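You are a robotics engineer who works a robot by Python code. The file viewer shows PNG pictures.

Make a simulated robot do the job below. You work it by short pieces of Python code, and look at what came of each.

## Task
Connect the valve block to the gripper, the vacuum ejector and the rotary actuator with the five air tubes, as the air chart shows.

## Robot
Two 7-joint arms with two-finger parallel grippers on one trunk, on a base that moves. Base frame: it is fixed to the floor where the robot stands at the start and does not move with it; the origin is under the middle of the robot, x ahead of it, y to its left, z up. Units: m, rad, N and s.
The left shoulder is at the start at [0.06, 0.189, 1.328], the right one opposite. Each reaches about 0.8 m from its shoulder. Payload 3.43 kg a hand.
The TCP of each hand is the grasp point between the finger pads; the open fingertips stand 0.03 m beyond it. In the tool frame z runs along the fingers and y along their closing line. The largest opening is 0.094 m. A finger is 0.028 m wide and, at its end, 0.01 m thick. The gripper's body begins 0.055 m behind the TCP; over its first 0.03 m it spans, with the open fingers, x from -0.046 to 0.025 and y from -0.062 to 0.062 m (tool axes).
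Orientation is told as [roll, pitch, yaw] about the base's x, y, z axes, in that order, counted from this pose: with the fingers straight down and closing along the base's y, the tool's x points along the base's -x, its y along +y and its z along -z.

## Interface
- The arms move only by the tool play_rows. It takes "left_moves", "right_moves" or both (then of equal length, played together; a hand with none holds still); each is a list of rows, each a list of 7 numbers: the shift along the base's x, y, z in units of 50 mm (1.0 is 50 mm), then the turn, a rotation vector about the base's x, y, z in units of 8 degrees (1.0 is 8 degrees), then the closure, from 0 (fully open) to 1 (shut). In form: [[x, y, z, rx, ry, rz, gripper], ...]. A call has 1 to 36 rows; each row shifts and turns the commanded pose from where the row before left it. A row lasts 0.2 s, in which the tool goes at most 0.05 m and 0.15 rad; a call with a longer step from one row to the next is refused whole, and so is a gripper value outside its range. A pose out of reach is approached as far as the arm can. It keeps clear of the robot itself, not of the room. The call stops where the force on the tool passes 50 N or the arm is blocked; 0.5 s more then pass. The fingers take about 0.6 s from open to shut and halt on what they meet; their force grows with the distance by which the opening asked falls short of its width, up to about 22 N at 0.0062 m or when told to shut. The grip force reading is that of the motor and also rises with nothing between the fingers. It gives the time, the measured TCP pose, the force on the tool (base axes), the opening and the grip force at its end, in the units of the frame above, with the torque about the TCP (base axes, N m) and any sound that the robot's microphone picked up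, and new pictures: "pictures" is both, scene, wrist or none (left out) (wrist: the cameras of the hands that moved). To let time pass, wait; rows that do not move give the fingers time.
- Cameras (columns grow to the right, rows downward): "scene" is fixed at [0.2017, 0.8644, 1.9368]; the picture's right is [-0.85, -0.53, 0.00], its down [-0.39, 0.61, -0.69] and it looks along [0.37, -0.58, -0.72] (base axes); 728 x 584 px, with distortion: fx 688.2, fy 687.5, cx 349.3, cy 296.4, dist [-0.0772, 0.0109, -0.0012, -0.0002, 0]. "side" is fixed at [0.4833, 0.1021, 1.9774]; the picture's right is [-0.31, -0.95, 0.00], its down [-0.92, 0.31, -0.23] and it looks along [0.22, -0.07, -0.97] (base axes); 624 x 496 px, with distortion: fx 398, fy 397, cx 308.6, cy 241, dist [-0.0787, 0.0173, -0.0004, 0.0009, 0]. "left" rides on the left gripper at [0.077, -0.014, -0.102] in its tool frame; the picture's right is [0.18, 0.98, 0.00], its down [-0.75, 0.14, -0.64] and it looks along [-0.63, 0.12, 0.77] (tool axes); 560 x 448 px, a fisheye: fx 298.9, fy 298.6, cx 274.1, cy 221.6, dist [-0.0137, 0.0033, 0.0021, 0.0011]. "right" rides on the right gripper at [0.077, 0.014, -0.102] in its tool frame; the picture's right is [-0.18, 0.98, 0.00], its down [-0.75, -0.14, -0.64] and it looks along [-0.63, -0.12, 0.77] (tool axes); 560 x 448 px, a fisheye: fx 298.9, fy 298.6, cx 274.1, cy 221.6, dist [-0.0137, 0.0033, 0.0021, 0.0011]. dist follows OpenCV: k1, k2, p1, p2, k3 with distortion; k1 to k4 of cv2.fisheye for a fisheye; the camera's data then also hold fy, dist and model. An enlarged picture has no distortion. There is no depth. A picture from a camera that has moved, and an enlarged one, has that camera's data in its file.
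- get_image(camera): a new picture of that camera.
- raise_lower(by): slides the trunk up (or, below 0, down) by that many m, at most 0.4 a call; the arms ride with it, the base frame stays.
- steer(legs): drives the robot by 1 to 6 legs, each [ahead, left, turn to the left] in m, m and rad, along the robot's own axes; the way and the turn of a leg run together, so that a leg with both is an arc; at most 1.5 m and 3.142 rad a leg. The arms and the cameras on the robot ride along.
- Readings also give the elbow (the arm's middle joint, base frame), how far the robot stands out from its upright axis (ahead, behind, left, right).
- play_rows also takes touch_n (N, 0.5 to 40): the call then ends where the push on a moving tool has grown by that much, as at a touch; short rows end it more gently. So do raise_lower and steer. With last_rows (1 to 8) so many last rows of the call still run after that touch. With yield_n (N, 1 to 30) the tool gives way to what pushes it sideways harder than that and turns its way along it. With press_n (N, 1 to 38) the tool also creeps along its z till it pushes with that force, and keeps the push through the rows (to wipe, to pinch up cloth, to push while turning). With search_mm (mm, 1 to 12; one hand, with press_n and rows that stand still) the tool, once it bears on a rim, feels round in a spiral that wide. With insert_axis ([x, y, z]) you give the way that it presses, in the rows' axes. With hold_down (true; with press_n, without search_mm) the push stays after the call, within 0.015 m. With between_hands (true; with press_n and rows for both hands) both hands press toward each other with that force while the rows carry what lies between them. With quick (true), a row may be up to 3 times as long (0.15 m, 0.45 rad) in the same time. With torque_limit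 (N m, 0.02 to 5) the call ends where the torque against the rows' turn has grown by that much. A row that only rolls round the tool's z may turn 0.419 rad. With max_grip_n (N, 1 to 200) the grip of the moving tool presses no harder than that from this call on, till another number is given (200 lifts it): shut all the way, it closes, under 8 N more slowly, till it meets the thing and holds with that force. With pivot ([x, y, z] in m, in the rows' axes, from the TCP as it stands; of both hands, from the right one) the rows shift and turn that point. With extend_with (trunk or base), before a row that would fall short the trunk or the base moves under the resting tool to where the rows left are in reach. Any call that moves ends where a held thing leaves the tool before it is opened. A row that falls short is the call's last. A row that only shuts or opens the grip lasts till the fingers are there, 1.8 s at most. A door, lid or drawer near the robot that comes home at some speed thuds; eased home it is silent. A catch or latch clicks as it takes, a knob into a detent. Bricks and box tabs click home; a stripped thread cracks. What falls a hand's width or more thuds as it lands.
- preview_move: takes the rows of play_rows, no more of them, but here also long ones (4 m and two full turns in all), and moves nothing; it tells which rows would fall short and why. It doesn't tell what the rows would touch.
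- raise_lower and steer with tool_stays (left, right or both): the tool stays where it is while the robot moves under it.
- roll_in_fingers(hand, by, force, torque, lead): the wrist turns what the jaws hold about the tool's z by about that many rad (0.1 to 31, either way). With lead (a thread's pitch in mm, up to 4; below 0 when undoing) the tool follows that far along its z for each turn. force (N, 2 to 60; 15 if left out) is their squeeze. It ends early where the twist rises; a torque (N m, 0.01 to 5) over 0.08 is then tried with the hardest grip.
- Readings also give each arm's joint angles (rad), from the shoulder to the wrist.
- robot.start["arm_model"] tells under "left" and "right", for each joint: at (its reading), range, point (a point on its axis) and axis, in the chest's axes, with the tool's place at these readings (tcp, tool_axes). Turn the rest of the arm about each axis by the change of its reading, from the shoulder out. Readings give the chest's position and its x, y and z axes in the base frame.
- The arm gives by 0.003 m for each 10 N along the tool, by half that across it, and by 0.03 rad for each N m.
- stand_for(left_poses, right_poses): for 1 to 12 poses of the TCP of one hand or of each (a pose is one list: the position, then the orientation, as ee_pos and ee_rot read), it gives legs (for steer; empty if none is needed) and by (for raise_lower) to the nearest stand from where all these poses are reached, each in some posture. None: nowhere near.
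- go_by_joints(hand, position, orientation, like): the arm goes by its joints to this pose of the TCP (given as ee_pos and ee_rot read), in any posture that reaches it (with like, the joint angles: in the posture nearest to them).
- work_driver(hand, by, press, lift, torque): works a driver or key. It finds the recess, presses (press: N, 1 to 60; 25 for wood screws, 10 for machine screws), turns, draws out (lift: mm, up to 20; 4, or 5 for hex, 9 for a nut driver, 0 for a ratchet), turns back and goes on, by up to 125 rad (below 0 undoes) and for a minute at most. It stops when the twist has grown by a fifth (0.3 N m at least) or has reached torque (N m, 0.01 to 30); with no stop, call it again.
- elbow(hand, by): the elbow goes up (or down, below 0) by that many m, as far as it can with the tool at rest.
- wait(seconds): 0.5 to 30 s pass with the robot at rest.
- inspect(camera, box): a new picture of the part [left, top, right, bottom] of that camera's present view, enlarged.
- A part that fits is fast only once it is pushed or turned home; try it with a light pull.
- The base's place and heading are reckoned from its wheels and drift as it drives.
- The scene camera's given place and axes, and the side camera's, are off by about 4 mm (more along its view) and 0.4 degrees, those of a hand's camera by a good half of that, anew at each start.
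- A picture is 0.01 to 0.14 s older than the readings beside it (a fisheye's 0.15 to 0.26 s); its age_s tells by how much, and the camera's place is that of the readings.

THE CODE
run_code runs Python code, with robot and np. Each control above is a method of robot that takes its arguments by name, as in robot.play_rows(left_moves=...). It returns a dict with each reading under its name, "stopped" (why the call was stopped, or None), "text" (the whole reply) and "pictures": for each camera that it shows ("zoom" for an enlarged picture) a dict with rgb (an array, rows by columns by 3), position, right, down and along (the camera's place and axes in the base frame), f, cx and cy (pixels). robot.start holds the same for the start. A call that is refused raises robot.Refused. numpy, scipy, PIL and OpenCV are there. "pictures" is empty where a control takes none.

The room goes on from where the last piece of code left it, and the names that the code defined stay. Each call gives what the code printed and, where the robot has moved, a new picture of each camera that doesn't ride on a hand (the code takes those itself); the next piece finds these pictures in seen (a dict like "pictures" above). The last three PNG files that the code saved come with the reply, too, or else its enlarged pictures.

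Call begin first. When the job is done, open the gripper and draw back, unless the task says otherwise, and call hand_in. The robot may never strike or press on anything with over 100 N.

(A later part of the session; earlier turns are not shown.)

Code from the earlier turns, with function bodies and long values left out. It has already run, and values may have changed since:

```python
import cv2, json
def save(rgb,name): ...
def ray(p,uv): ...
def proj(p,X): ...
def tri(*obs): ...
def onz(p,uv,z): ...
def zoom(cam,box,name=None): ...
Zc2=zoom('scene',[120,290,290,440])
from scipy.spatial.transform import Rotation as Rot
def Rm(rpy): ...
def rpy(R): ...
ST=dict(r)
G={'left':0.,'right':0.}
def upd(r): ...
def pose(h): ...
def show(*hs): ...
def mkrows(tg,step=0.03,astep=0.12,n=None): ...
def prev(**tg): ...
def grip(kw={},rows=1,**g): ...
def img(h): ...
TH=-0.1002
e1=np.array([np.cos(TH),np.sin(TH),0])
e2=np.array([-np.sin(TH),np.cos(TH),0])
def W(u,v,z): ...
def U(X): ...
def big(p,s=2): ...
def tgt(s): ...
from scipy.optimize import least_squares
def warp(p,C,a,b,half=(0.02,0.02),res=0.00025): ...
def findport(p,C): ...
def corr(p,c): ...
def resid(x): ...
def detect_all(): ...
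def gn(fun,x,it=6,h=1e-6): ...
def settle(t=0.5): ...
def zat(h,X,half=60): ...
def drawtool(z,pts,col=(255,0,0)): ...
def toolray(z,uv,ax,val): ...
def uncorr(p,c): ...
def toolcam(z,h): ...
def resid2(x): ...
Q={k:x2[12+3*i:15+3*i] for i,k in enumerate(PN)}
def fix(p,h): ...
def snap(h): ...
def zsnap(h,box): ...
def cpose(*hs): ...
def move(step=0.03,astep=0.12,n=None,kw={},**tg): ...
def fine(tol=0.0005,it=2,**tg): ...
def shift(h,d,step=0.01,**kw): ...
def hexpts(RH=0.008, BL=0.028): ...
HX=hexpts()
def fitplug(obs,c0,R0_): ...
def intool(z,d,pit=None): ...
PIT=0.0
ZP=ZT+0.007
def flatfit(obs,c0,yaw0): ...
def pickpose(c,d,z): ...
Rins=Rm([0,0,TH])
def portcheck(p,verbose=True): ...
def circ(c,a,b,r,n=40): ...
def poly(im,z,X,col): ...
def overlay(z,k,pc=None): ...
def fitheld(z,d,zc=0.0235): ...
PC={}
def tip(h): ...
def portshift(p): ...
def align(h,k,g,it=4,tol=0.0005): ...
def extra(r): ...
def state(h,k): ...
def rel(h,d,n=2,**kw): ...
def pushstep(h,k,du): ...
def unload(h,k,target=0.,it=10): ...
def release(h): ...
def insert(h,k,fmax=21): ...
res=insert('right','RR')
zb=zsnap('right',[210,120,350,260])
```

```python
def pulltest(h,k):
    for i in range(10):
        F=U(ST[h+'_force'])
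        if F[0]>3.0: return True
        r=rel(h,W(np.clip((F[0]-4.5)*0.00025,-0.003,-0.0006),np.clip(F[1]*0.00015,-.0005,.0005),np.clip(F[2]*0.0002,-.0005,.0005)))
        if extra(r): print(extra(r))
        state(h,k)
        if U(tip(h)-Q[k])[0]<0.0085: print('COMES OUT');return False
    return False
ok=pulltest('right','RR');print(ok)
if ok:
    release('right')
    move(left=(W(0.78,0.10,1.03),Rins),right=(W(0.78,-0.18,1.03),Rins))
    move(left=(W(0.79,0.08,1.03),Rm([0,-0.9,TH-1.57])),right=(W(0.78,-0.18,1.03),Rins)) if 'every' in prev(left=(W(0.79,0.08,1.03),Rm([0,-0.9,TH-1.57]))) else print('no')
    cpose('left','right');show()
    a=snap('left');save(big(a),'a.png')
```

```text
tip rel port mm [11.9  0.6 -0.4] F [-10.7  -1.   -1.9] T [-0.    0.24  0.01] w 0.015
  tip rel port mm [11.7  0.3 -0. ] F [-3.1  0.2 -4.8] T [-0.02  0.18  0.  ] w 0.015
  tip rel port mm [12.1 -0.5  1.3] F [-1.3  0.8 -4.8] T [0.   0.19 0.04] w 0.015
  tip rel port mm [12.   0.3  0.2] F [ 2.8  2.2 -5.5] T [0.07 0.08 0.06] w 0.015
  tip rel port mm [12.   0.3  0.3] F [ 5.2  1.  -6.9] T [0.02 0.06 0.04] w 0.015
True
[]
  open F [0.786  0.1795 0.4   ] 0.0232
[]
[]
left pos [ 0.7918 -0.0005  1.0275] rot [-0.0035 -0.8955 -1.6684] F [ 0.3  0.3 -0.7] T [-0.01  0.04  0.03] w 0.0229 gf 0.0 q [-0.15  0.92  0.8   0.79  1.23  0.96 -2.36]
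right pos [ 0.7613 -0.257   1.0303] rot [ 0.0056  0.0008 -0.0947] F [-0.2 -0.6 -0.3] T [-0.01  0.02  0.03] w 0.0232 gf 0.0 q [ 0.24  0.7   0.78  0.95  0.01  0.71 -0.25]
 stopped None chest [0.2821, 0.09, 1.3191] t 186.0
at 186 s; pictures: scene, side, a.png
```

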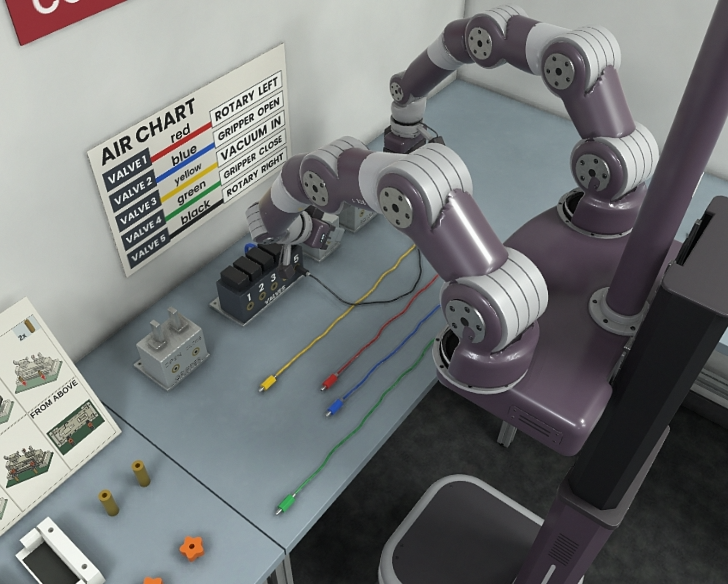

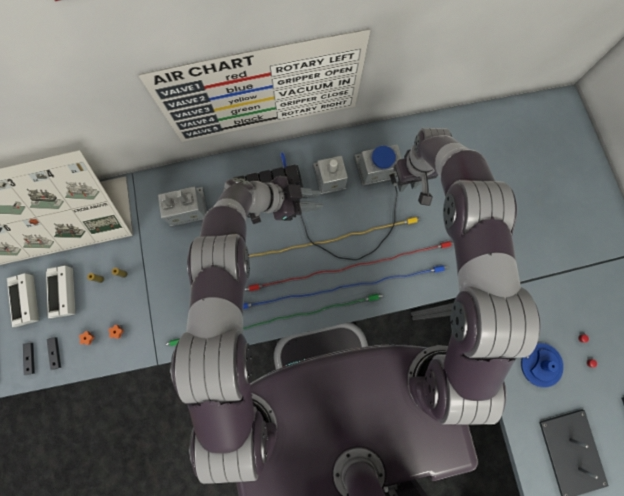

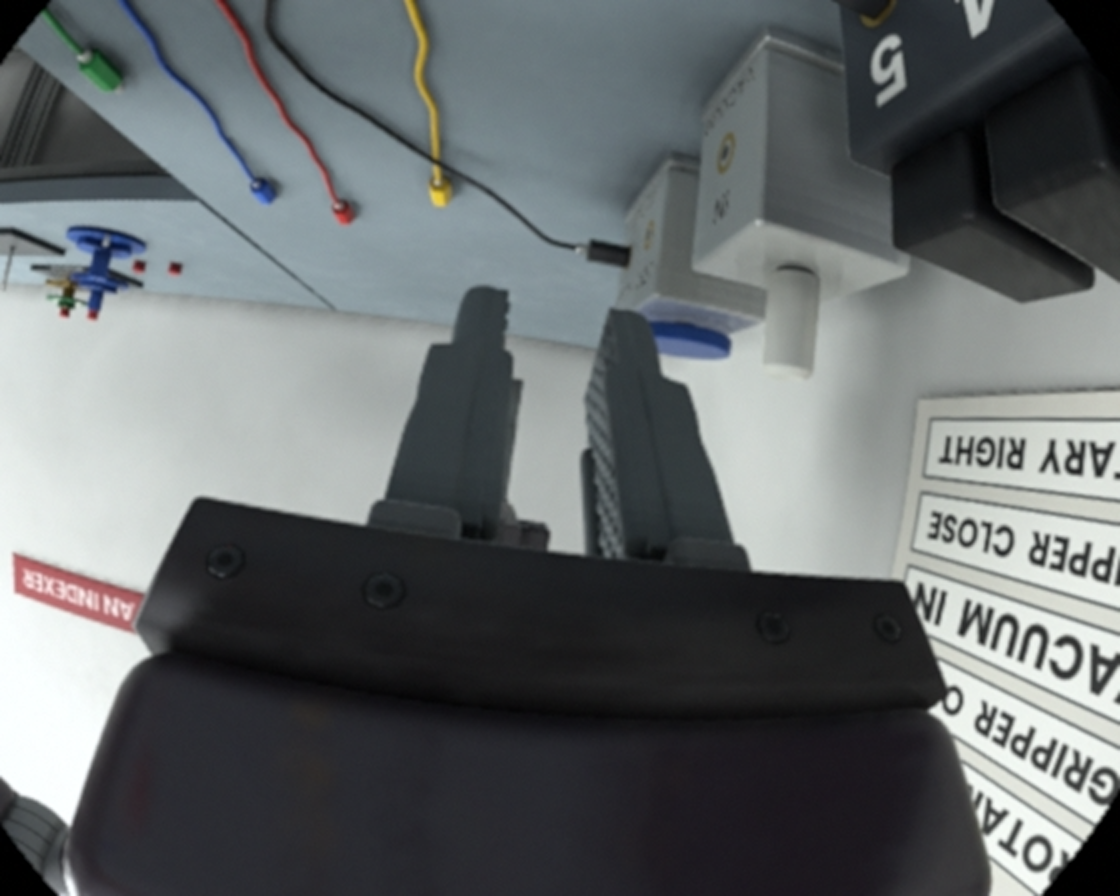

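```python
def onv(p,uv,v):
    o,d=ray(p,uv);return o+d*(v-o@e2)/(d@e2)
print('silencer front top',U(onv(a,(764/2,368/2),-0.0107)),'back',U(onv(a,(812/2,374/2),-0.0107)))
move(left=(W(0.785,0.06,1.16),Rm([0,-0.9,TH-1.57])),right=(W(0.78,-0.14,1.0),Rins));cpose('left','right');show()
a2=snap('left');save(big(a2),'a.png')
```

```text
silencer front top [ 0.8796 -0.0107  0.9915] back [ 0.9025 -0.0107  0.9896]
left pos [ 0.787  -0.017   1.1627] rot [-0.0049 -0.8967 -1.6663] F [ 0.1  0.7 -0.5] T [-0.02 -0.01  0.  ] w 0.0229 gf 0.1 q [-0.19  0.65  0.72  1.05  1.2   0.97 -2.24]
right pos [ 0.7615 -0.2194  0.9985] rot [-0.0026  0.0012 -0.1047] F [-0.1 -0.2 -0.5] T [-0.01 -0.01 -0.01] w 0.0232 gf 0.0 q [ 0.15  0.8   0.89  0.82 -0.    0.62 -0.15]
 stopped None chest [0.281, 0.0909, 1.3488] t 188.6
at 189 s; pictures: scene, side, a.png
```

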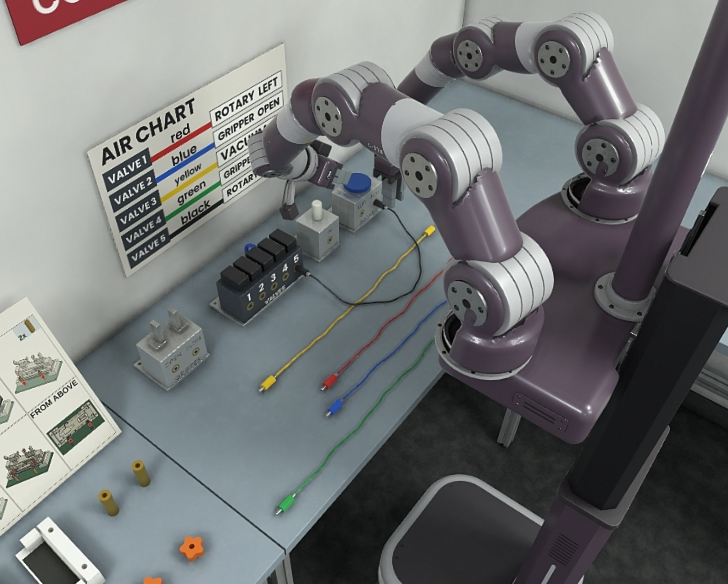

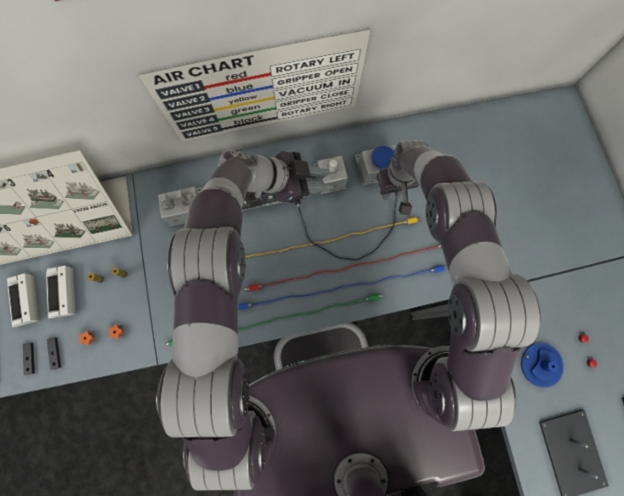

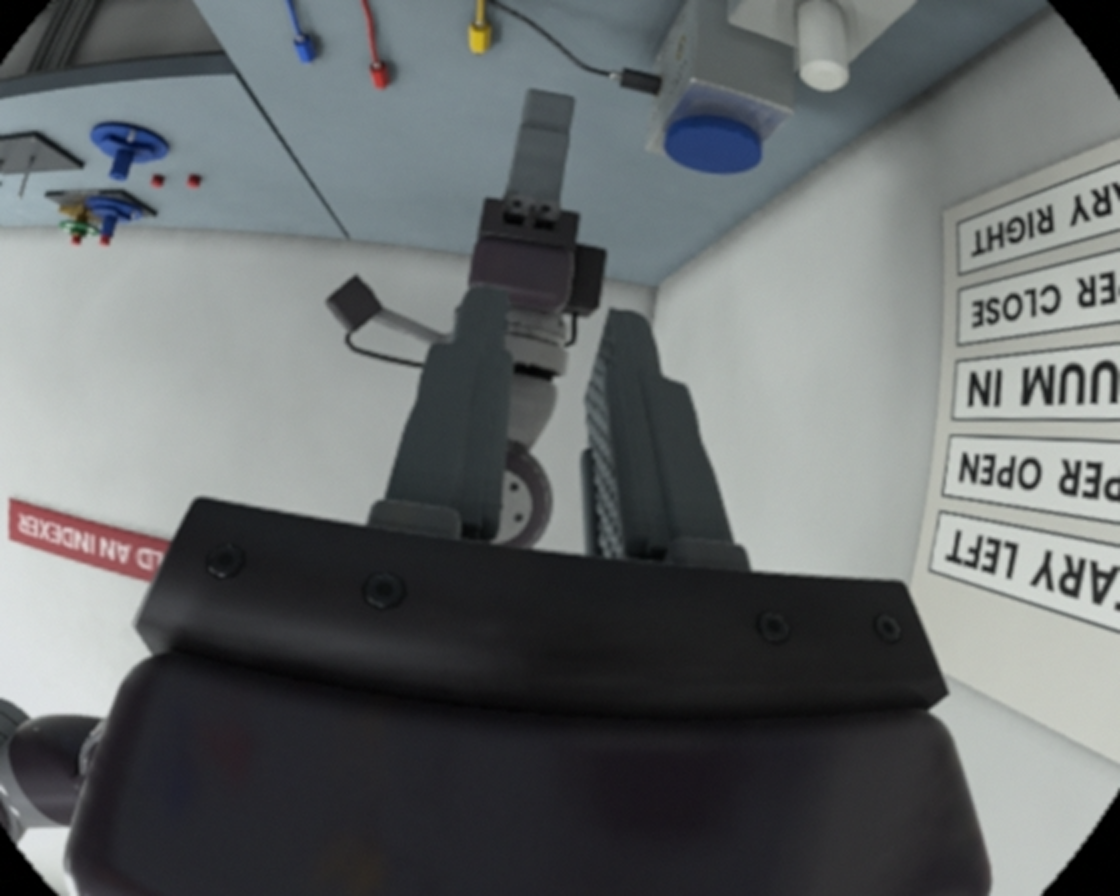

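```python
t,R=pose('right');vt=t@e2
for n,uv,dv in (('box low front',(607,249),0.017),('box up front',(599,312),0.017),('rail low front',(580,212),0.062),('finger tip front',(575,96),0.02),('finger tip rear',(528,89),0.02)):
    X=onv(a2,(uv[0]/2,uv[1]/2),vt+dv);print(n,R.T@(X-t))
X,e=tri((a,(788/2,371/2)),(a2,(823/2,74/2)));print('silencer top centre',U(X),e)
for uv in ((797,70),(850,72)): print(U(onz(a2,(uv[0]/2,uv[1]/2),X[2])))
for uv in ((172,126),(238,75),(178,140),(196,128),(244,90),(262,77)): print(U(onz(Zc2,uv,1.004))-[0.864,0,0])
```

```text
box low front [-0.0442  0.017  -0.062 ]
box up front [-0.0446  0.0169 -0.0982]
rail low front [-0.0211  0.0619 -0.0613]
finger tip front [-0.0131  0.0201  0.0303]
finger tip rear [0.0145 0.02   0.0292]
silencer top centre [ 0.8898 -0.0095  0.9908] [0.00027922664918903894, 0.00027922664918894006]
[ 0.8785 -0.0138  0.9908]
[ 0.8985 -0.0007  0.9908]
[0.0389 0.4471 1.004 ]
[0.0391 0.4056 1.004 ]
[0.0298 0.4512 1.004 ]
[0.0289 0.4409 1.004 ]
[0.0294 0.4104 1.004 ]
[0.029  0.3993 1.004 ]
at 189 s; pictures: none, as the robot has not moved
```

```python
def colmask(rgb,col):
    hsv=cv2.cvtColor(rgb,cv2.COLOR_RGB2HSV);H,S,V=[hsv[...,i].astype(int) for i in range(3)]
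    m={'yel':(H>17)&(H<35)&(S>130),'red':((H<9)|(H>170))&(S>120),'blu':(H>103)&(H<125)&(S>140),'grn':(H>50)&(H<85)&(S>110)}[col]&(V>25)
    return m.astype(np.uint8)
HP=np.array(list(HX.values()))
def autoplug(z,col,c0,yaw0):
    m=colmask(z['rgb'],col);m=cv2.morphologyEx(m,cv2.MORPH_CLOSE,np.ones((5,5),np.uint8))
    n,lab,st,cen=cv2.connectedComponentsWithStats(m)
    dt=cv2.distanceTransform(m,cv2.DIST_L2,3);j=lab[np.unravel_index(dt.argmax(),dt.shape)]
    mm=(lab==j).astype(np.uint8)
    k=int(dt.max()*0.75)|1;core=cv2.morphologyEx(mm,cv2.MORPH_OPEN,cv2.getStructuringElement(cv2.MORPH_ELLIPSE,(k+k//2,k+k//2)))
    mm=mm&cv2.dilate(core,np.ones((15,15),np.uint8))
    hull=cv2.convexHull(np.argwhere(mm)[:,::-1].astype(np.int32))[:,0].astype(float)
    th=np.linspace(0,2*np.pi,48,endpoint=False);Dn=np.stack([np.cos(th),np.sin(th)],1)
    sup=(hull@Dn.T).max(0);c1=onz(z,hull.mean(0),ZP)
    def f(x):
        R=Rot.from_euler('z',x[2]).as_matrix();return (proj(z,np.array([x[0],x[1],ZP])+HP@R.T)@Dn.T).max(0)-sup-x[3]
    s=least_squares(f,[c1[0],c1[1],yaw0,0],x_scale=[.001,.001,.05,1],loss='soft_l1',f_scale=2)
    c=np.array([s.x[0],s.x[1],ZP]);print('plug',col,U(c),'yaw',round(s.x[2],3),'grow',round(s.x[3],1),'err',round(np.std(s.fun),1))
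    im=z['rgb'].copy();R=Rot.from_euler('z',s.x[2]).as_matrix()
    for e in 'ab': poly(im,z,[c+R@HX[e+n] for n in ('um','sm','tm','tp','sp','up')],(255,0,255))
    return c,np.array([np.cos(s.x[2]),np.sin(s.x[2]),0]),im
G['left']=G['right']=0.62
move(left=(W(0.74,0.25,1.08),Rm([0,0,TH])),right=(W(0.73,-0.2,1.0),Rm([0,0,TH-0.8])))
move(left=(W(0.715,0.365,0.94),Rm([0,0,TH+np.pi/2])),right=(W(0.717,-0.228,0.94),Rm([0,0,TH-np.pi/2])));cpose('left','right');show()
za=zat('left',W(0.715,0.351,ZP),70);zb=zat('right',W(0.717,-0.213,ZP),70)
cL,dL,i1=autoplug(za,'yel',None,TH+np.pi/2);cR,dR,i2=autoplug(zb,'yel',None,TH-np.pi/2)
save(np.hstack([i1,i2]),'a.png')
```

```text
left pos [0.748  0.2896 0.9421] rot [ 0.0032 -0.0045  1.4713] F [ 0.6  0.3 -0.2] T [-0.03  0.01  0.02] w 0.0356 gf 0.0 q [ 0.14  1.08  0.39  1.47 -0.02  0.2   1.45]
right pos [ 0.6898 -0.2995  0.9401] rot [-0.0006 -0.0002 -1.6732] F [ 0.3  0.4 -0.2] T [ 0.03 -0.01 -0.02] w 0.036 gf 0.0 q [0.38 0.88 0.96 0.85 0.   0.45 1.19]
 stopped None chest [0.2809, 0.0913, 1.3488] t 196.8
plug yel [0.7163 0.3497 0.8665] yaw 1.474 grow 1.4 err 1.0
plug yel [ 0.7177 -0.2124  0.8665] yaw -1.668 grow 1.8 err 0.8
at 197 s; pictures: scene, side, a.png
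```

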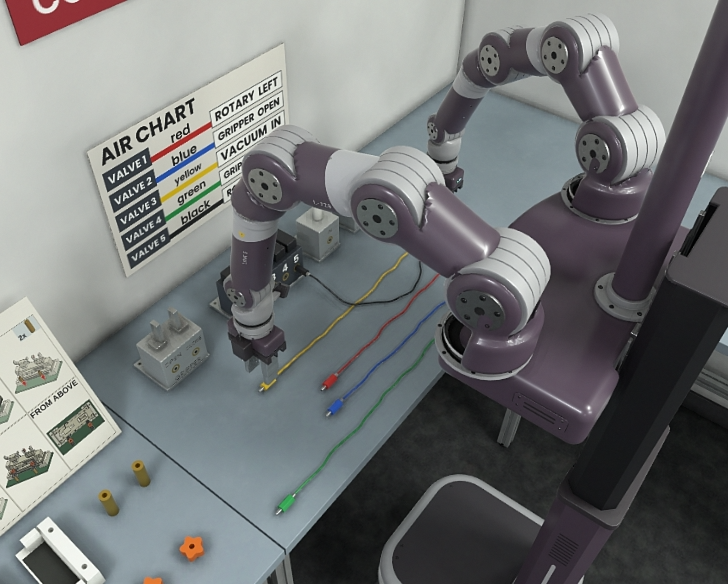

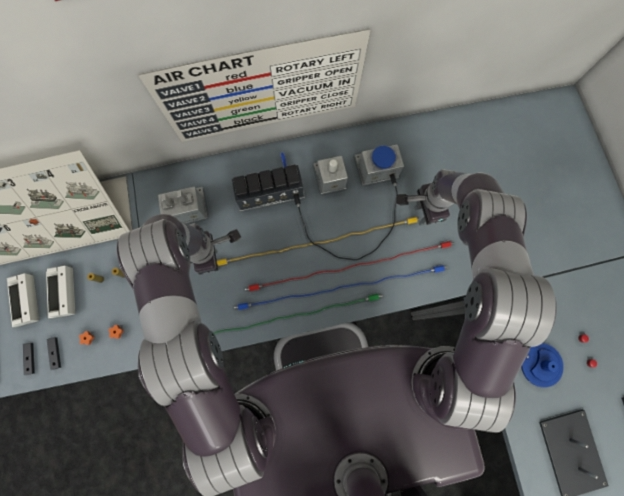

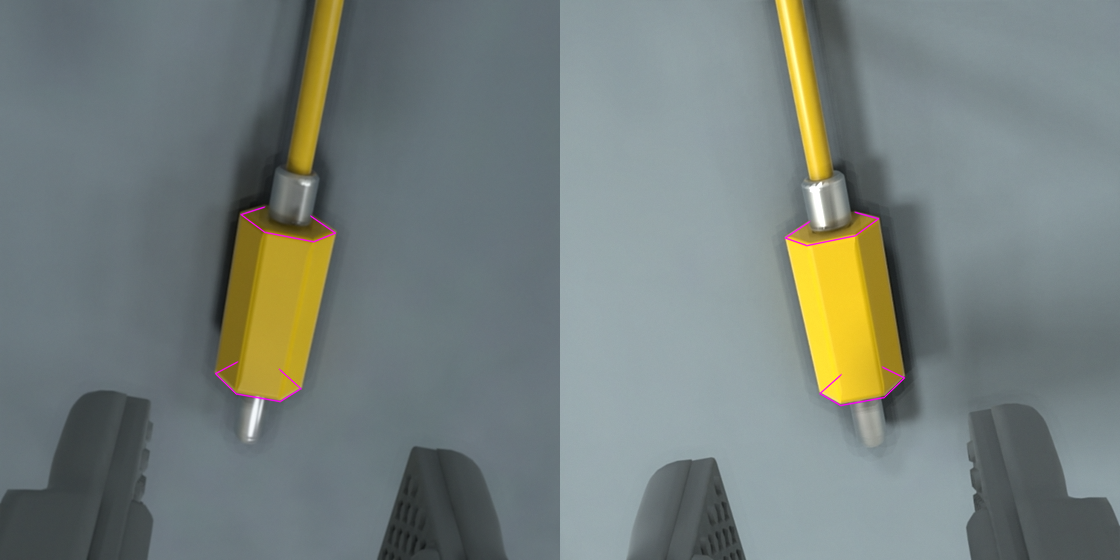

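```python
def pickpose(c,d,z,off=0.004):
    d=np.array([d[0],d[1],0]);d=d/np.linalg.norm(d);p=np.array(c)-off*d;p[2]=z
    return p,Rm([0,PIT,np.arctan2(d[1],d[0])])
def descend(col,**T):
    cpose(*T)
    move(**{h:pickpose(c,d,0.908,o) for h,(c,d,o) in T.items()},step=0.01);cpose(*T)
    move(**{h:pickpose(c,d,0.896,o) for h,(c,d,o) in T.items()},step=0.005);cpose(*T)
    ims=[]
    for h,(c,d,o) in T.items():
        r=rel(h,[0,0,-0.011],11,touch_n=3.5);cpose(h)
        z=zsnap(h,[210,110,350,250]);c2,d2,im=autoplug(z,col,None,np.arctan2(d[1],d[0]));ims.append(im)
        print(h,bool(r['stopped']),'z',round(z['tcp'][2],4),'plug in tool',z['R'].T@(c2-z['tcp']),'rot',ST[h+'_ee_rot'])
        PC[h]=np.array([(z['R'].T@(c2-z['tcp']))[0],0,0.0235])
    save(np.hstack(ims),'a.png')
descend('yel',left=(cL,dL,0.004),right=(cR,dR,0.012))
save(np.hstack([snap('left')['rgb'],snap('right')['rgb']]),'b.png')
```

```text
plug yel [0.717  0.3446 0.8665] yaw 1.163 grow 39.0 err 18.5
left True z 0.8903 plug in tool [ 0.0034 -0.0015  0.0238] rot [0.0004 0.0001 1.4695]
plug yel [ 0.7189 -0.2125  0.8665] yaw -1.675 grow 3.0 err 3.3
right True z 0.8906 plug in tool [-0.0125 -0.0002  0.0241] rot [ 0.0034  0.0044 -1.6662]
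at 207 s; pictures: scene, side, a.png, b.png
```

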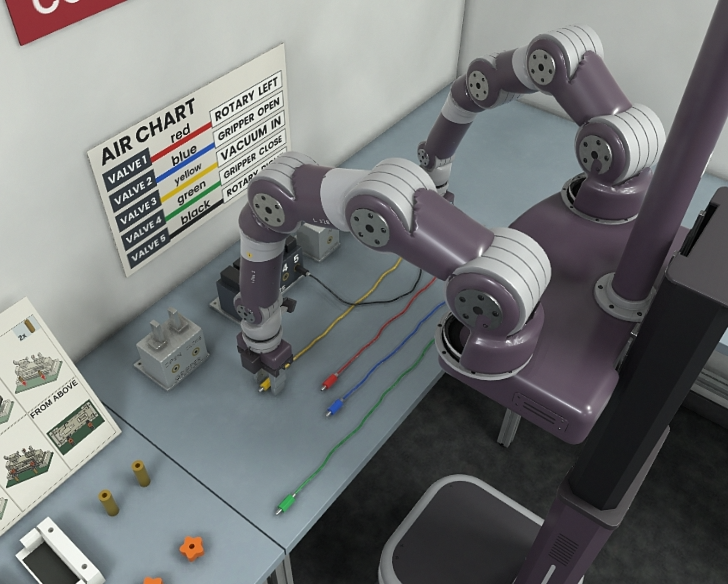

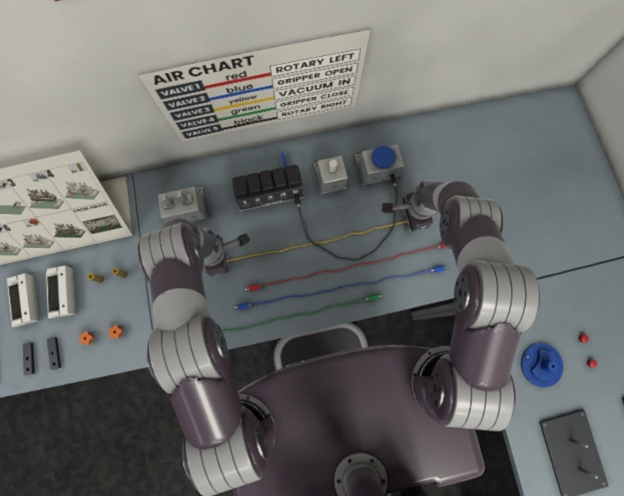

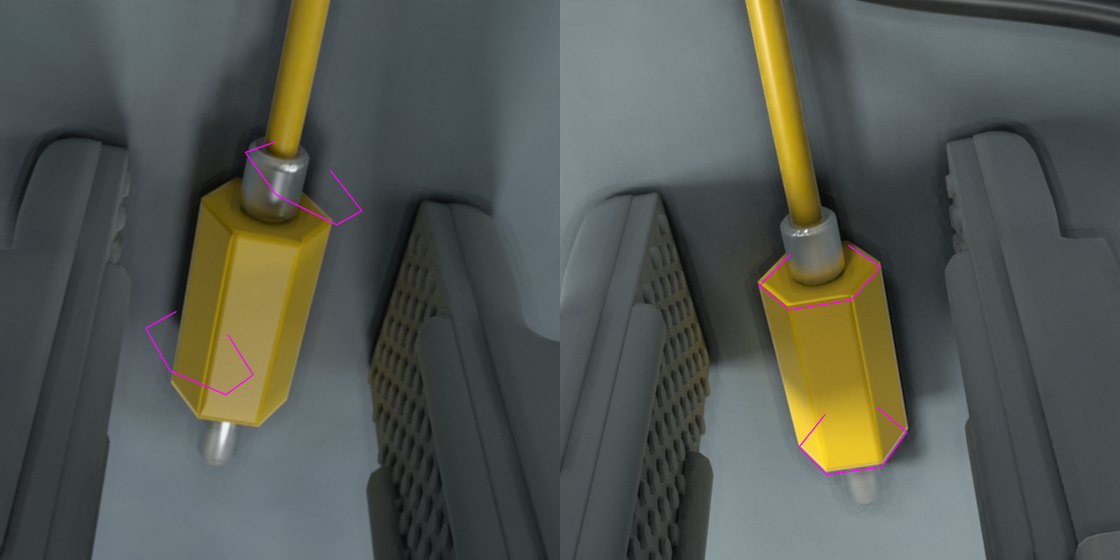

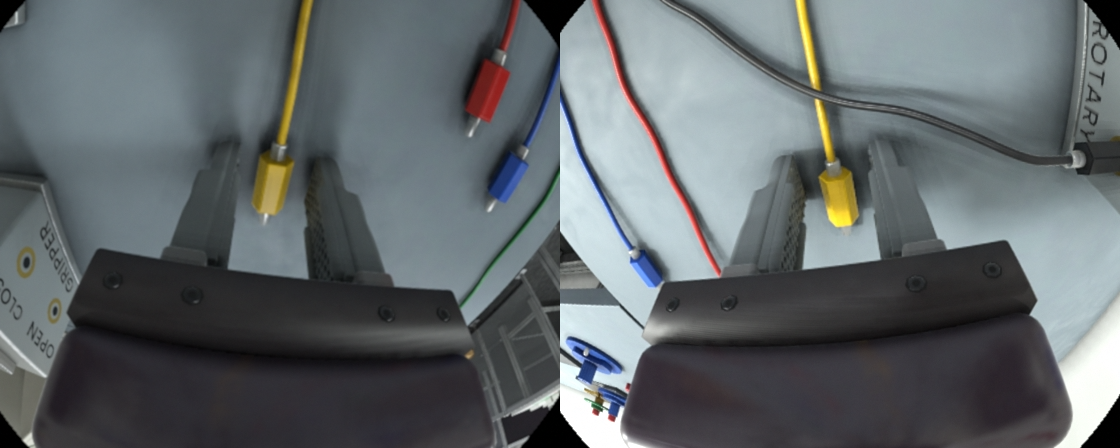

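```python
grip(left=0.78,right=0.78);grip(left=1,right=1);settle()
move(left=(pose('left')[0]+W(0,-0.001,0.012),None),right=(pose('right')[0]+W(0,0.001,0.012),None),step=0.003);settle(1);show()
move(left=(pose('left')[0]+W(-0.01,-0.001,0.04),None),right=(pose('right')[0]+W(-0.01,0.001,0.04),None),step=0.008);settle();show()
za=zsnap('left',[210,120,350,260]);zb=zsnap('right',[210,120,350,260]);save(np.hstack([za['rgb'],zb['rgb']]),'a.png')
zoom('scene',[240,210,480,400],'b.png')
```

```text
left pos [0.7463 0.2729 0.9032] rot [0.002 0.    1.47 ] F [ 0.  -0.2 -0.2] T [-0.03  0.    0.02] w 0.0149 gf 21.8 q [0.1  1.2  0.39 1.37 0.   0.18 1.46]
right pos [ 0.6941 -0.2686  0.9026] rot [ 0.001  0.005 -1.666] F [ 0.3 -0.3 -0.4] T [-0.04  0.02  0.  ] w 0.0152 gf 21.6 q [0.32 1.01 0.94 0.79 0.01 0.4  1.23]
 stopped None chest [0.281, 0.0913, 1.3488] t 210.7
left pos [0.7364 0.2719 0.9423] rot [0.002 0.    1.47 ] F [ 0.  -1.  -0.8] T [0. 0. 0.] w 0.0149 gf 21.5 q [0.1  1.05 0.42 1.51 0.01 0.16 1.46]
right pos [ 0.6855 -0.2691  0.9415] rot [ 0.001  0.005 -1.664] F [-0.3  0.2 -0.7] T [0.01 0.   0.01] w 0.0152 gf 22.1 q [0.33 0.83 1.   0.92 0.01 0.4  1.23]
 stopped None chest [0.2809, 0.0913, 1.3488] t 212.7
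at 213 s; pictures: scene, side, a.png, b.png
```

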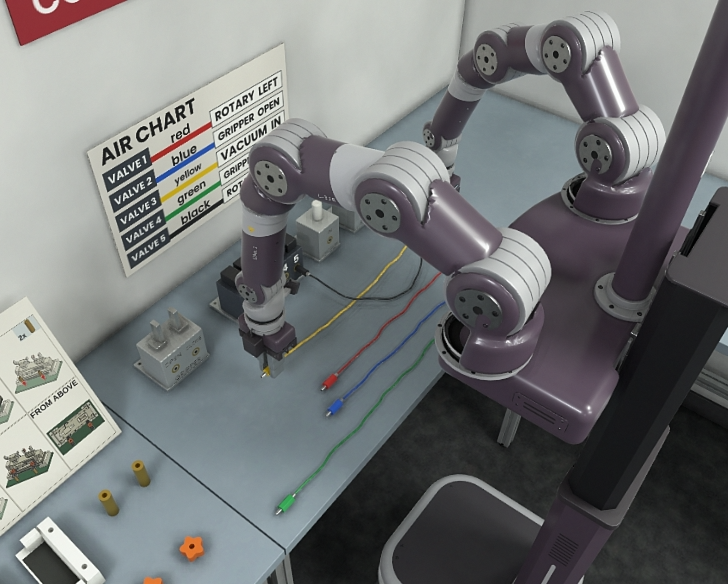

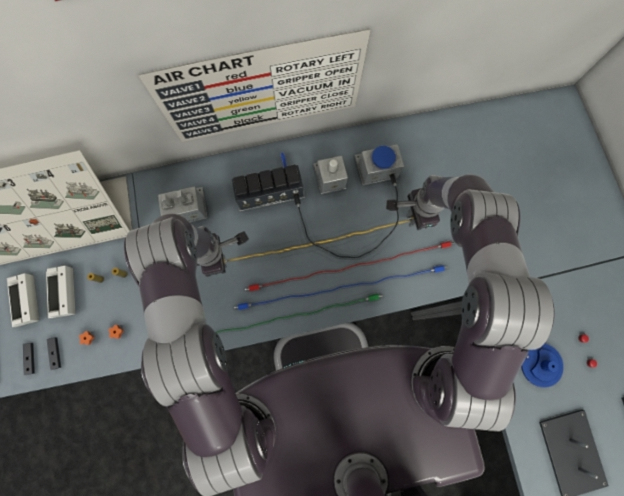

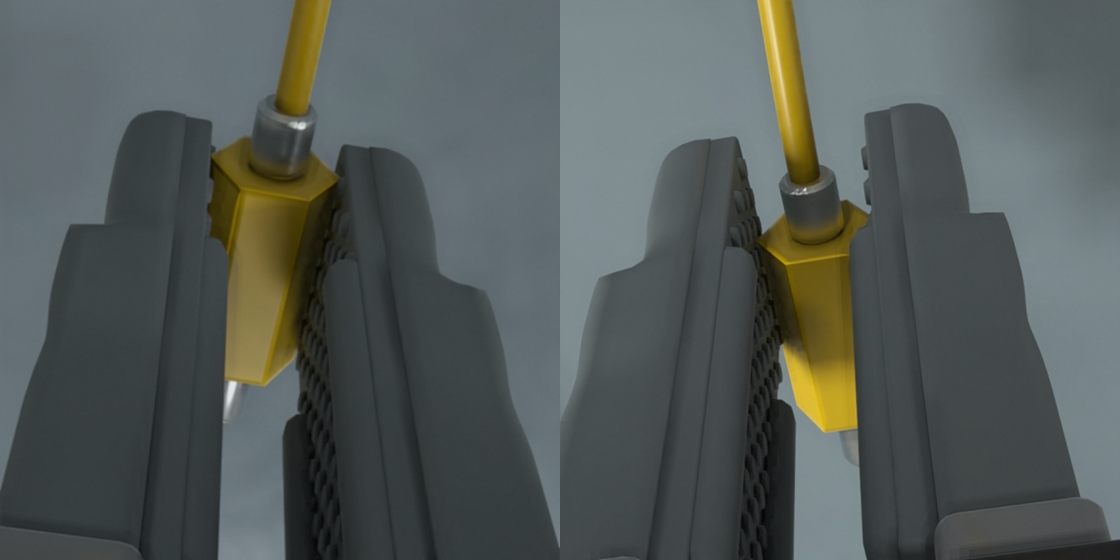

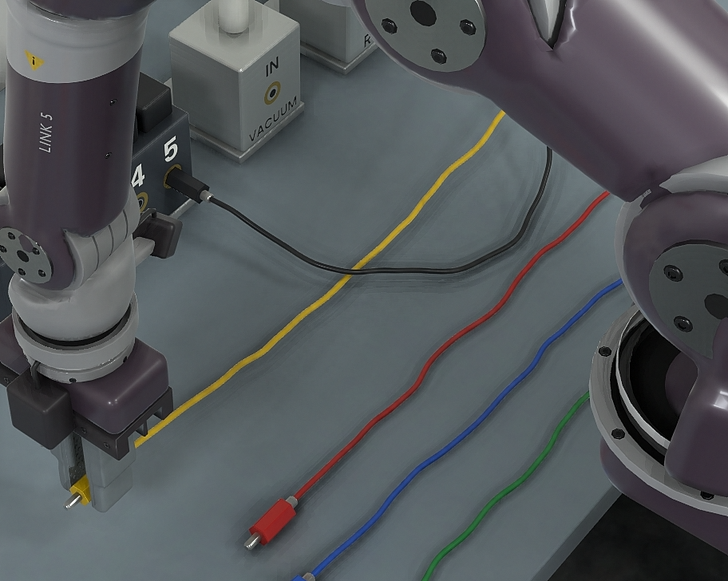

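```python
PC['left']=fitheld(za,dict(atm=(242,192),atp=(310,202),btp=(264,386),asm=(212,157),asp=(338,180),aum=(246,137)))
PC['right']=fitheld(zb,dict(atm=(226,265),atp=(290,255),btm=(263,431),asm=(198,242),asp=(310,216),aup=(284,200)))
tl=(pose('left')[0]+W(-0.135,0,0.008),None);tr=(pose('right')[0]+W(-0.135,0,0.008),None)
print(prev(left=tl,right=tr))
move(left=tl,right=tr,step=0.006);settle();show()
zoom('scene',[240,210,480,400],'b.png')
save(np.hstack([snap('left')['rgb'],snap('right')['rgb']]),'a.png')
```

```text
held [-0.0014  0.0001  0.0147] [-0.  -0.9 -0.1  1.   0.   1.4 -1.5 -0.2  2.9 -0.  -1.3 -0.7]
held [-0.0115 -0.0005 -0.0376] [-0.8  0.  -1.3 -1.4  2.2  0.9 -4.2 -0.4  6.1  3.3 -1.8 -1.7]
every row is in reach
left pos [0.6027 0.2864 0.9498] rot [0.002 0.    1.47 ] F [-0.1  0.2  0. ] T [-0.02  0.    0.02] w 0.0149 gf 21.9 q [ 0.16  0.84  0.68  1.87 -0.   -0.25  1.42]
right pos [ 0.5522 -0.2538  0.9511] rot [ 0.001  0.005 -1.664] F [-0.1  0.3 -0.3] T [ 0.02  0.   -0.01] w 0.0152 gf 22.3 q [0.48 0.45 1.33 1.27 0.06 0.09 1.03]
 stopped None chest [0.2802, 0.0902, 1.3456] t 218.2
at 218 s; pictures: scene, side, b.png, a.png
```

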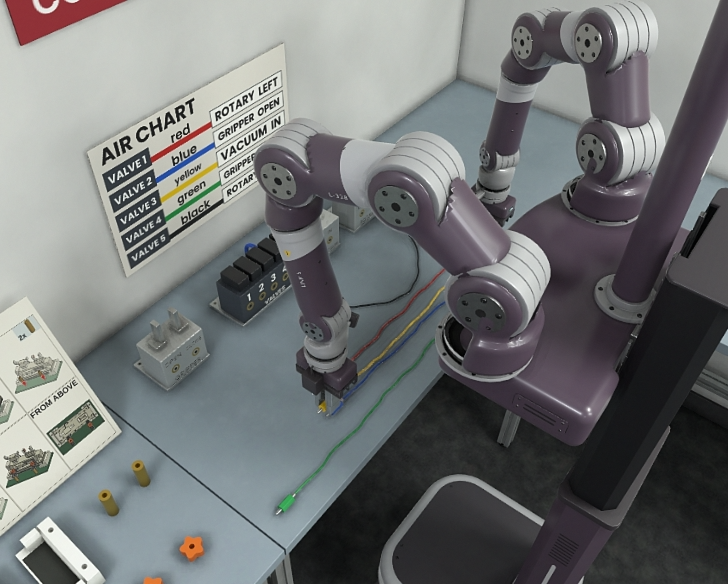

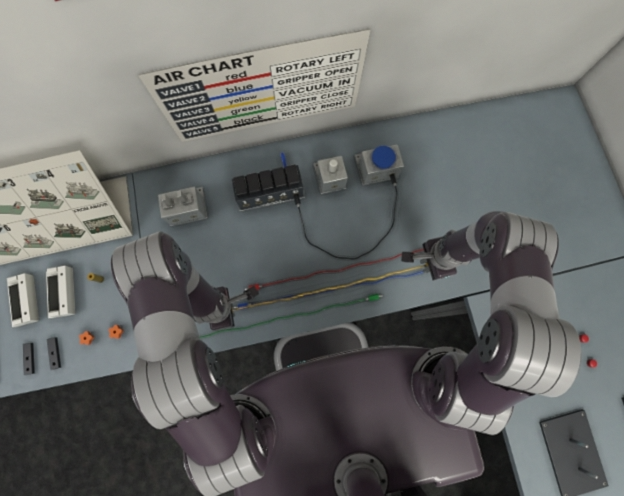

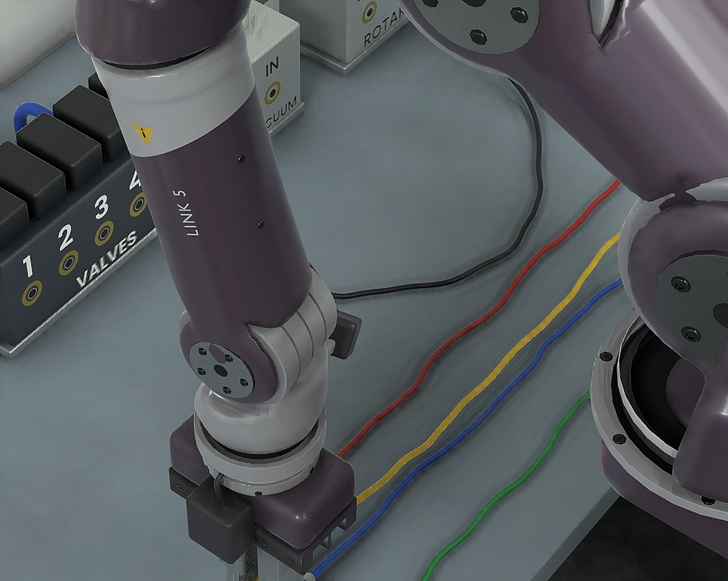

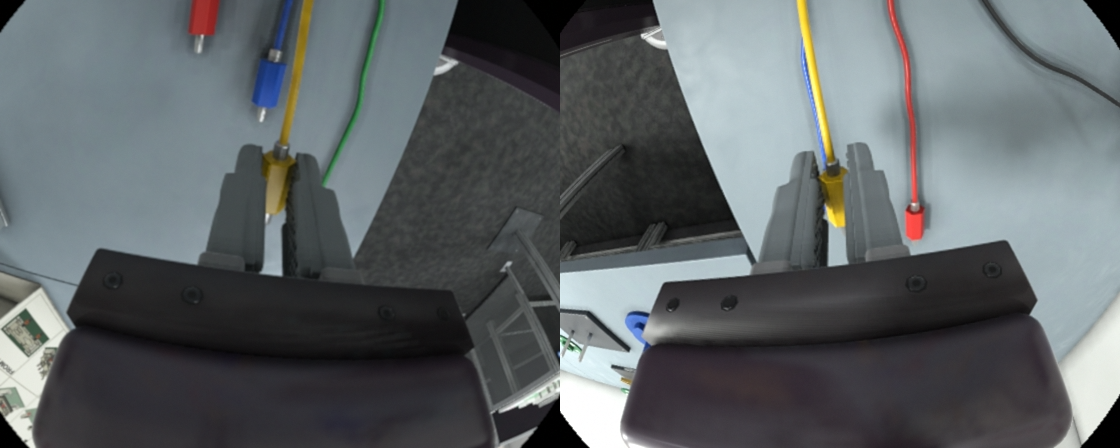

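```python
def carry(vl,vr,zhang,u0=0.72):
    pL,pR=U(pose('left')[0]),U(pose('right')[0])
    steps=[]
    um=max((pL[0]+pR[0])/2,0.62)
    steps.append(((um,pL[1]-0.01,1.05,1.5),(um,pR[1]+0.01,1.05,-1.5)))
    steps.append((((um+u0)/2,(pL[1]+vl)/2,zhang-0.01,0.75),((um+u0)/2,(pR[1]+vr)/2,zhang-0.01,-0.75)))
    steps.append(((u0,vl,zhang,0),(u0,vr,zhang,0)))
    steps.append(((u0+0.04,vl,0.98,0),(u0+0.04,vr,0.98,0)))
    steps.append(((0.795,vl,0.9275,0),(0.795,vr,0.9275,0)))
    for l,r_ in steps:
        tg=dict(left=(W(*l[:3]),Rm([0,0,TH+l[3]])),right=(W(*r_[:3]),Rm([0,0,TH+r_[3]])))
        t=prev(**tg)
        if 'every row' not in t: print(l,r_,t);return False
        r=move(step=0.015,astep=0.07,**tg)
        if r['stopped']: return False
    cpose('left','right');show();return True
print(carry(0.1746,-0.0107,1.12))
za=zsnap('left',[210,120,350,260]);zb=zsnap('right',[210,120,350,260]);save(np.hstack([overlay(za,'V3',PC['left']),overlay(zb,'Vac',PC['right'])]),'a.png')
save(np.hstack([snap('left')['rgb'],snap('right')['rgb']]),'b.png')
```

```text
left pos [0.8087 0.0942 0.9302] rot [ 0.0011  0.0014 -0.1   ] F [ 0.1  0.1 -0.4] T [ 0.01  0.02 -0.01] w 0.0149 gf 21.6 q [-0.28  1.3   0.22  1.07  0.    0.55  0.28]
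right pos [ 0.789  -0.0906  0.9286] rot [-0.0013 -0.0015 -0.1037] F [-0.8  0.3  0.1] T [-0.02 -0.01  0.01] w 0.0152 gf 21.8 q [-0.13  1.07  0.75  0.71 -0.    0.6   0.14]
 stopped None chest [0.2811, 0.0893, 1.3345] t 231.6
True
at 232 s; pictures: scene, side, a.png, b.png
```

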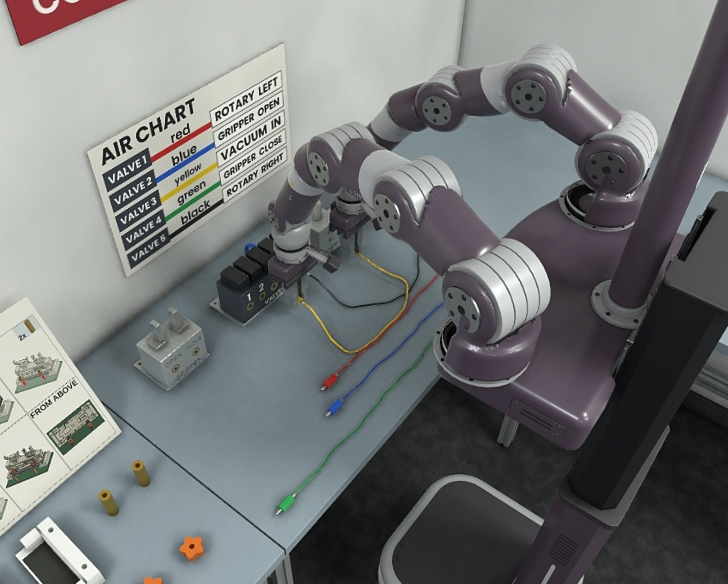

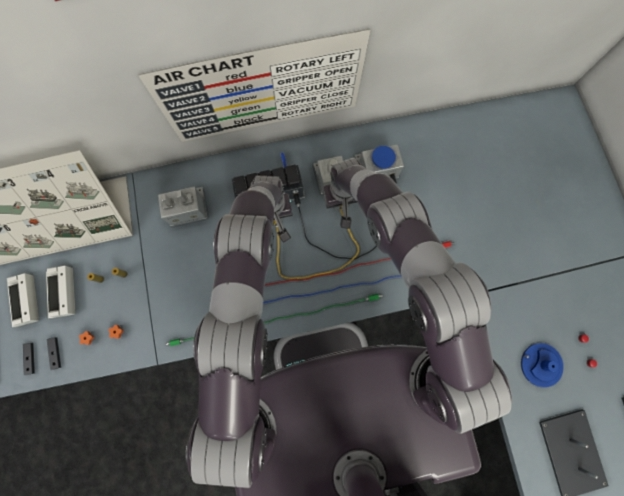

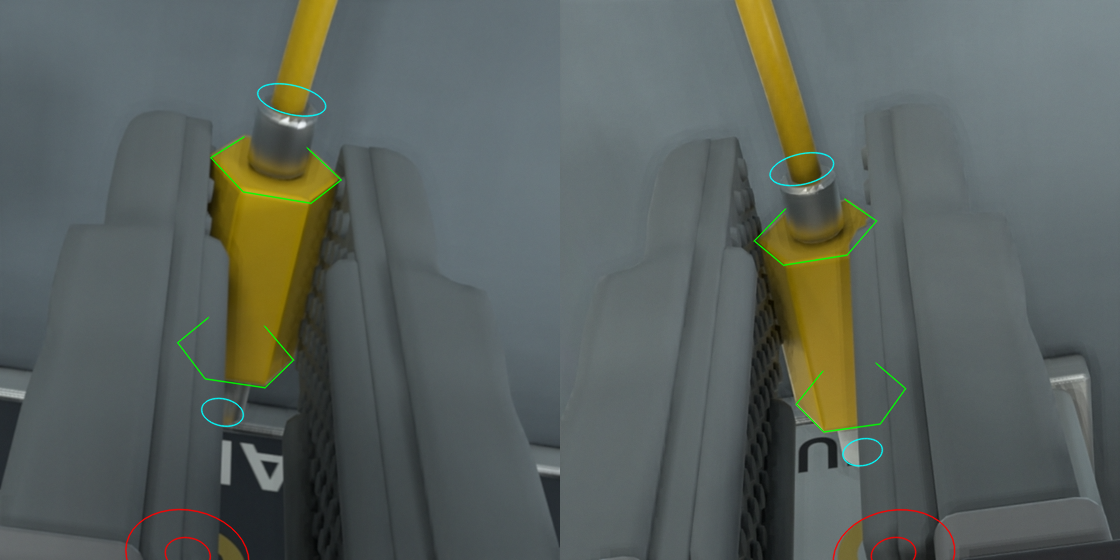

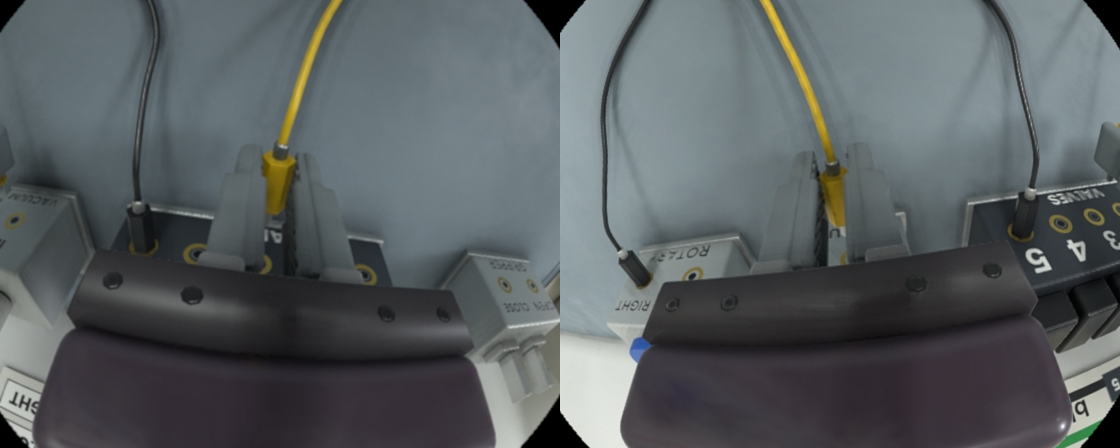

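```python
align('left','V3',0.003)
za=zsnap('left',[210,120,350,260]);i1=overlay(za,'V3',PC['left'])
res=insert('left','V3');print(res)
za=zsnap('left',[210,120,350,260]);save(np.hstack([i1,overlay(za,'V3',PC['left'])]),'a.png')
```

```text
align left V3 err mm [29.4 -0.3 -2.2] rot [-0.001 -0.    -0.   ] d [ 0.2 -0.1  0.5] 1
 align left V3 err mm [0.7 1.3 1. ] rot [ 0.    -0.002 -0.001] d [ 0.1 -0.4 -0.3] 1
 align left V3 err mm [ 0.2 -0.5  1.5] rot [ 0.001 -0.002 -0.002] d [-1.1  0.3 -0.5] 1
 align left V3 err mm [-0.2 -0.7  0.3] rot [-0.    -0.002 -0.002] d [ 0.3 -0.1  0.2] 1
 align left V3 err mm [-0.2 -0.7  0.3] rot [-0.    -0.002 -0.002] d [ 0.3 -0.1  0.2] 1
  tip rel port mm [-3.9 -0.2  1.7] F [ 0.2  0.3 -0.5] T [ 0.   -0.02  0.02] w 0.0149
  tip rel port mm [-2.8 -1.  -0.5] F [ 0.4 -0.4 -0.2] T [ 0.03  0.01 -0.02] w 0.0149
  tip rel port mm [-1.4 -0.2 -0.1] F [ 0.1 -0.5  0.1] T [ 0.   -0.03 -0.01] w 0.0149
  tip rel port mm [0.7 0.1 0.2] F [0.7 0.2 0.3] T [-0.03  0.01 -0.01] w 0.0149
  tip rel port mm [ 1.8 -0.5  1.3] F [-0.   2.3 -2.2] T [0.06 0.05 0.09] w 0.0149
  tip rel port mm [1.2 1.1 0. ] F [-2.2  1.8  1.9] T [0.03 0.07 0.03] w 0.0149
  tip rel port mm [ 1.4  1.1 -0. ] F [-3.1  1.7  0.4] T [0.02 0.03 0.  ] w 0.0149
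  tip rel port mm [ 2.4 -0.2 -0.4] F [-4.2 -0.1  0.1] T [-0.01  0.07  0.02] w 0.0149
  tip rel port mm [5.1 1.1 0.9] F [-3.5  0.1 -1.1] T [ 0.01  0.09 -0.02] w 0.0149
  tip rel port mm [5.4 1.1 0.9] F [-6.5 -1.1  3.2] T [ 0.    0.07 -0.04] w 0.0149
  tip rel port mm [ 6.6 -0.4  0.8] F [-7.7 -1.2  1.4] T [-0.   0.1  0. ] w 0.0149
  tip rel port mm [6.2 0.4 0.9] F [-8.4  1.1 -0.7] T [ 0.02  0.2  -0.02] w 0.0149
  tip rel port mm [7.6 0.4 1.5] F [-10.3  -0.4   2.5] T [-0.02  0.19 -0.02] w 0.0149
  tip rel port mm [ 8.   0.7 -0.4] F [-11.7   1.2   0.8] T [0.03 0.27 0.03] w 0.0149
  tip rel port mm [ 8.4  0.7 -0.5] F [-13.3  -0.    1.3] T [-0.01  0.27  0.01] w 0.0149
  tip rel port mm [10.4  0.7  1.4] F [-9.  -0.4 -3.2] T [ 0.    0.28 -0.02] w 0.0149
['heard: snap']
  tip rel port mm [11.3  0.9  0.3] F [-11.6   0.1   0.4] T [-0.02  0.25  0.04] w 0.0149
  tip rel port mm [11.4  0.9  0.3] F [-12.1   2.    0.6] T [0.01 0.27 0.01] w 0.0149
  tip rel port mm [11.2  0.3  0.8] F [-13.9  -1.2   0.9] T [ 0.03  0.24 -0.02] w 0.0149
  tip rel port mm [11.2  0.3  0.8] F [-18.2   0.3   2.2] T [-0.01  0.17  0.04] w 0.0149
home
at 259 s; pictures: scene, side, a.png
```

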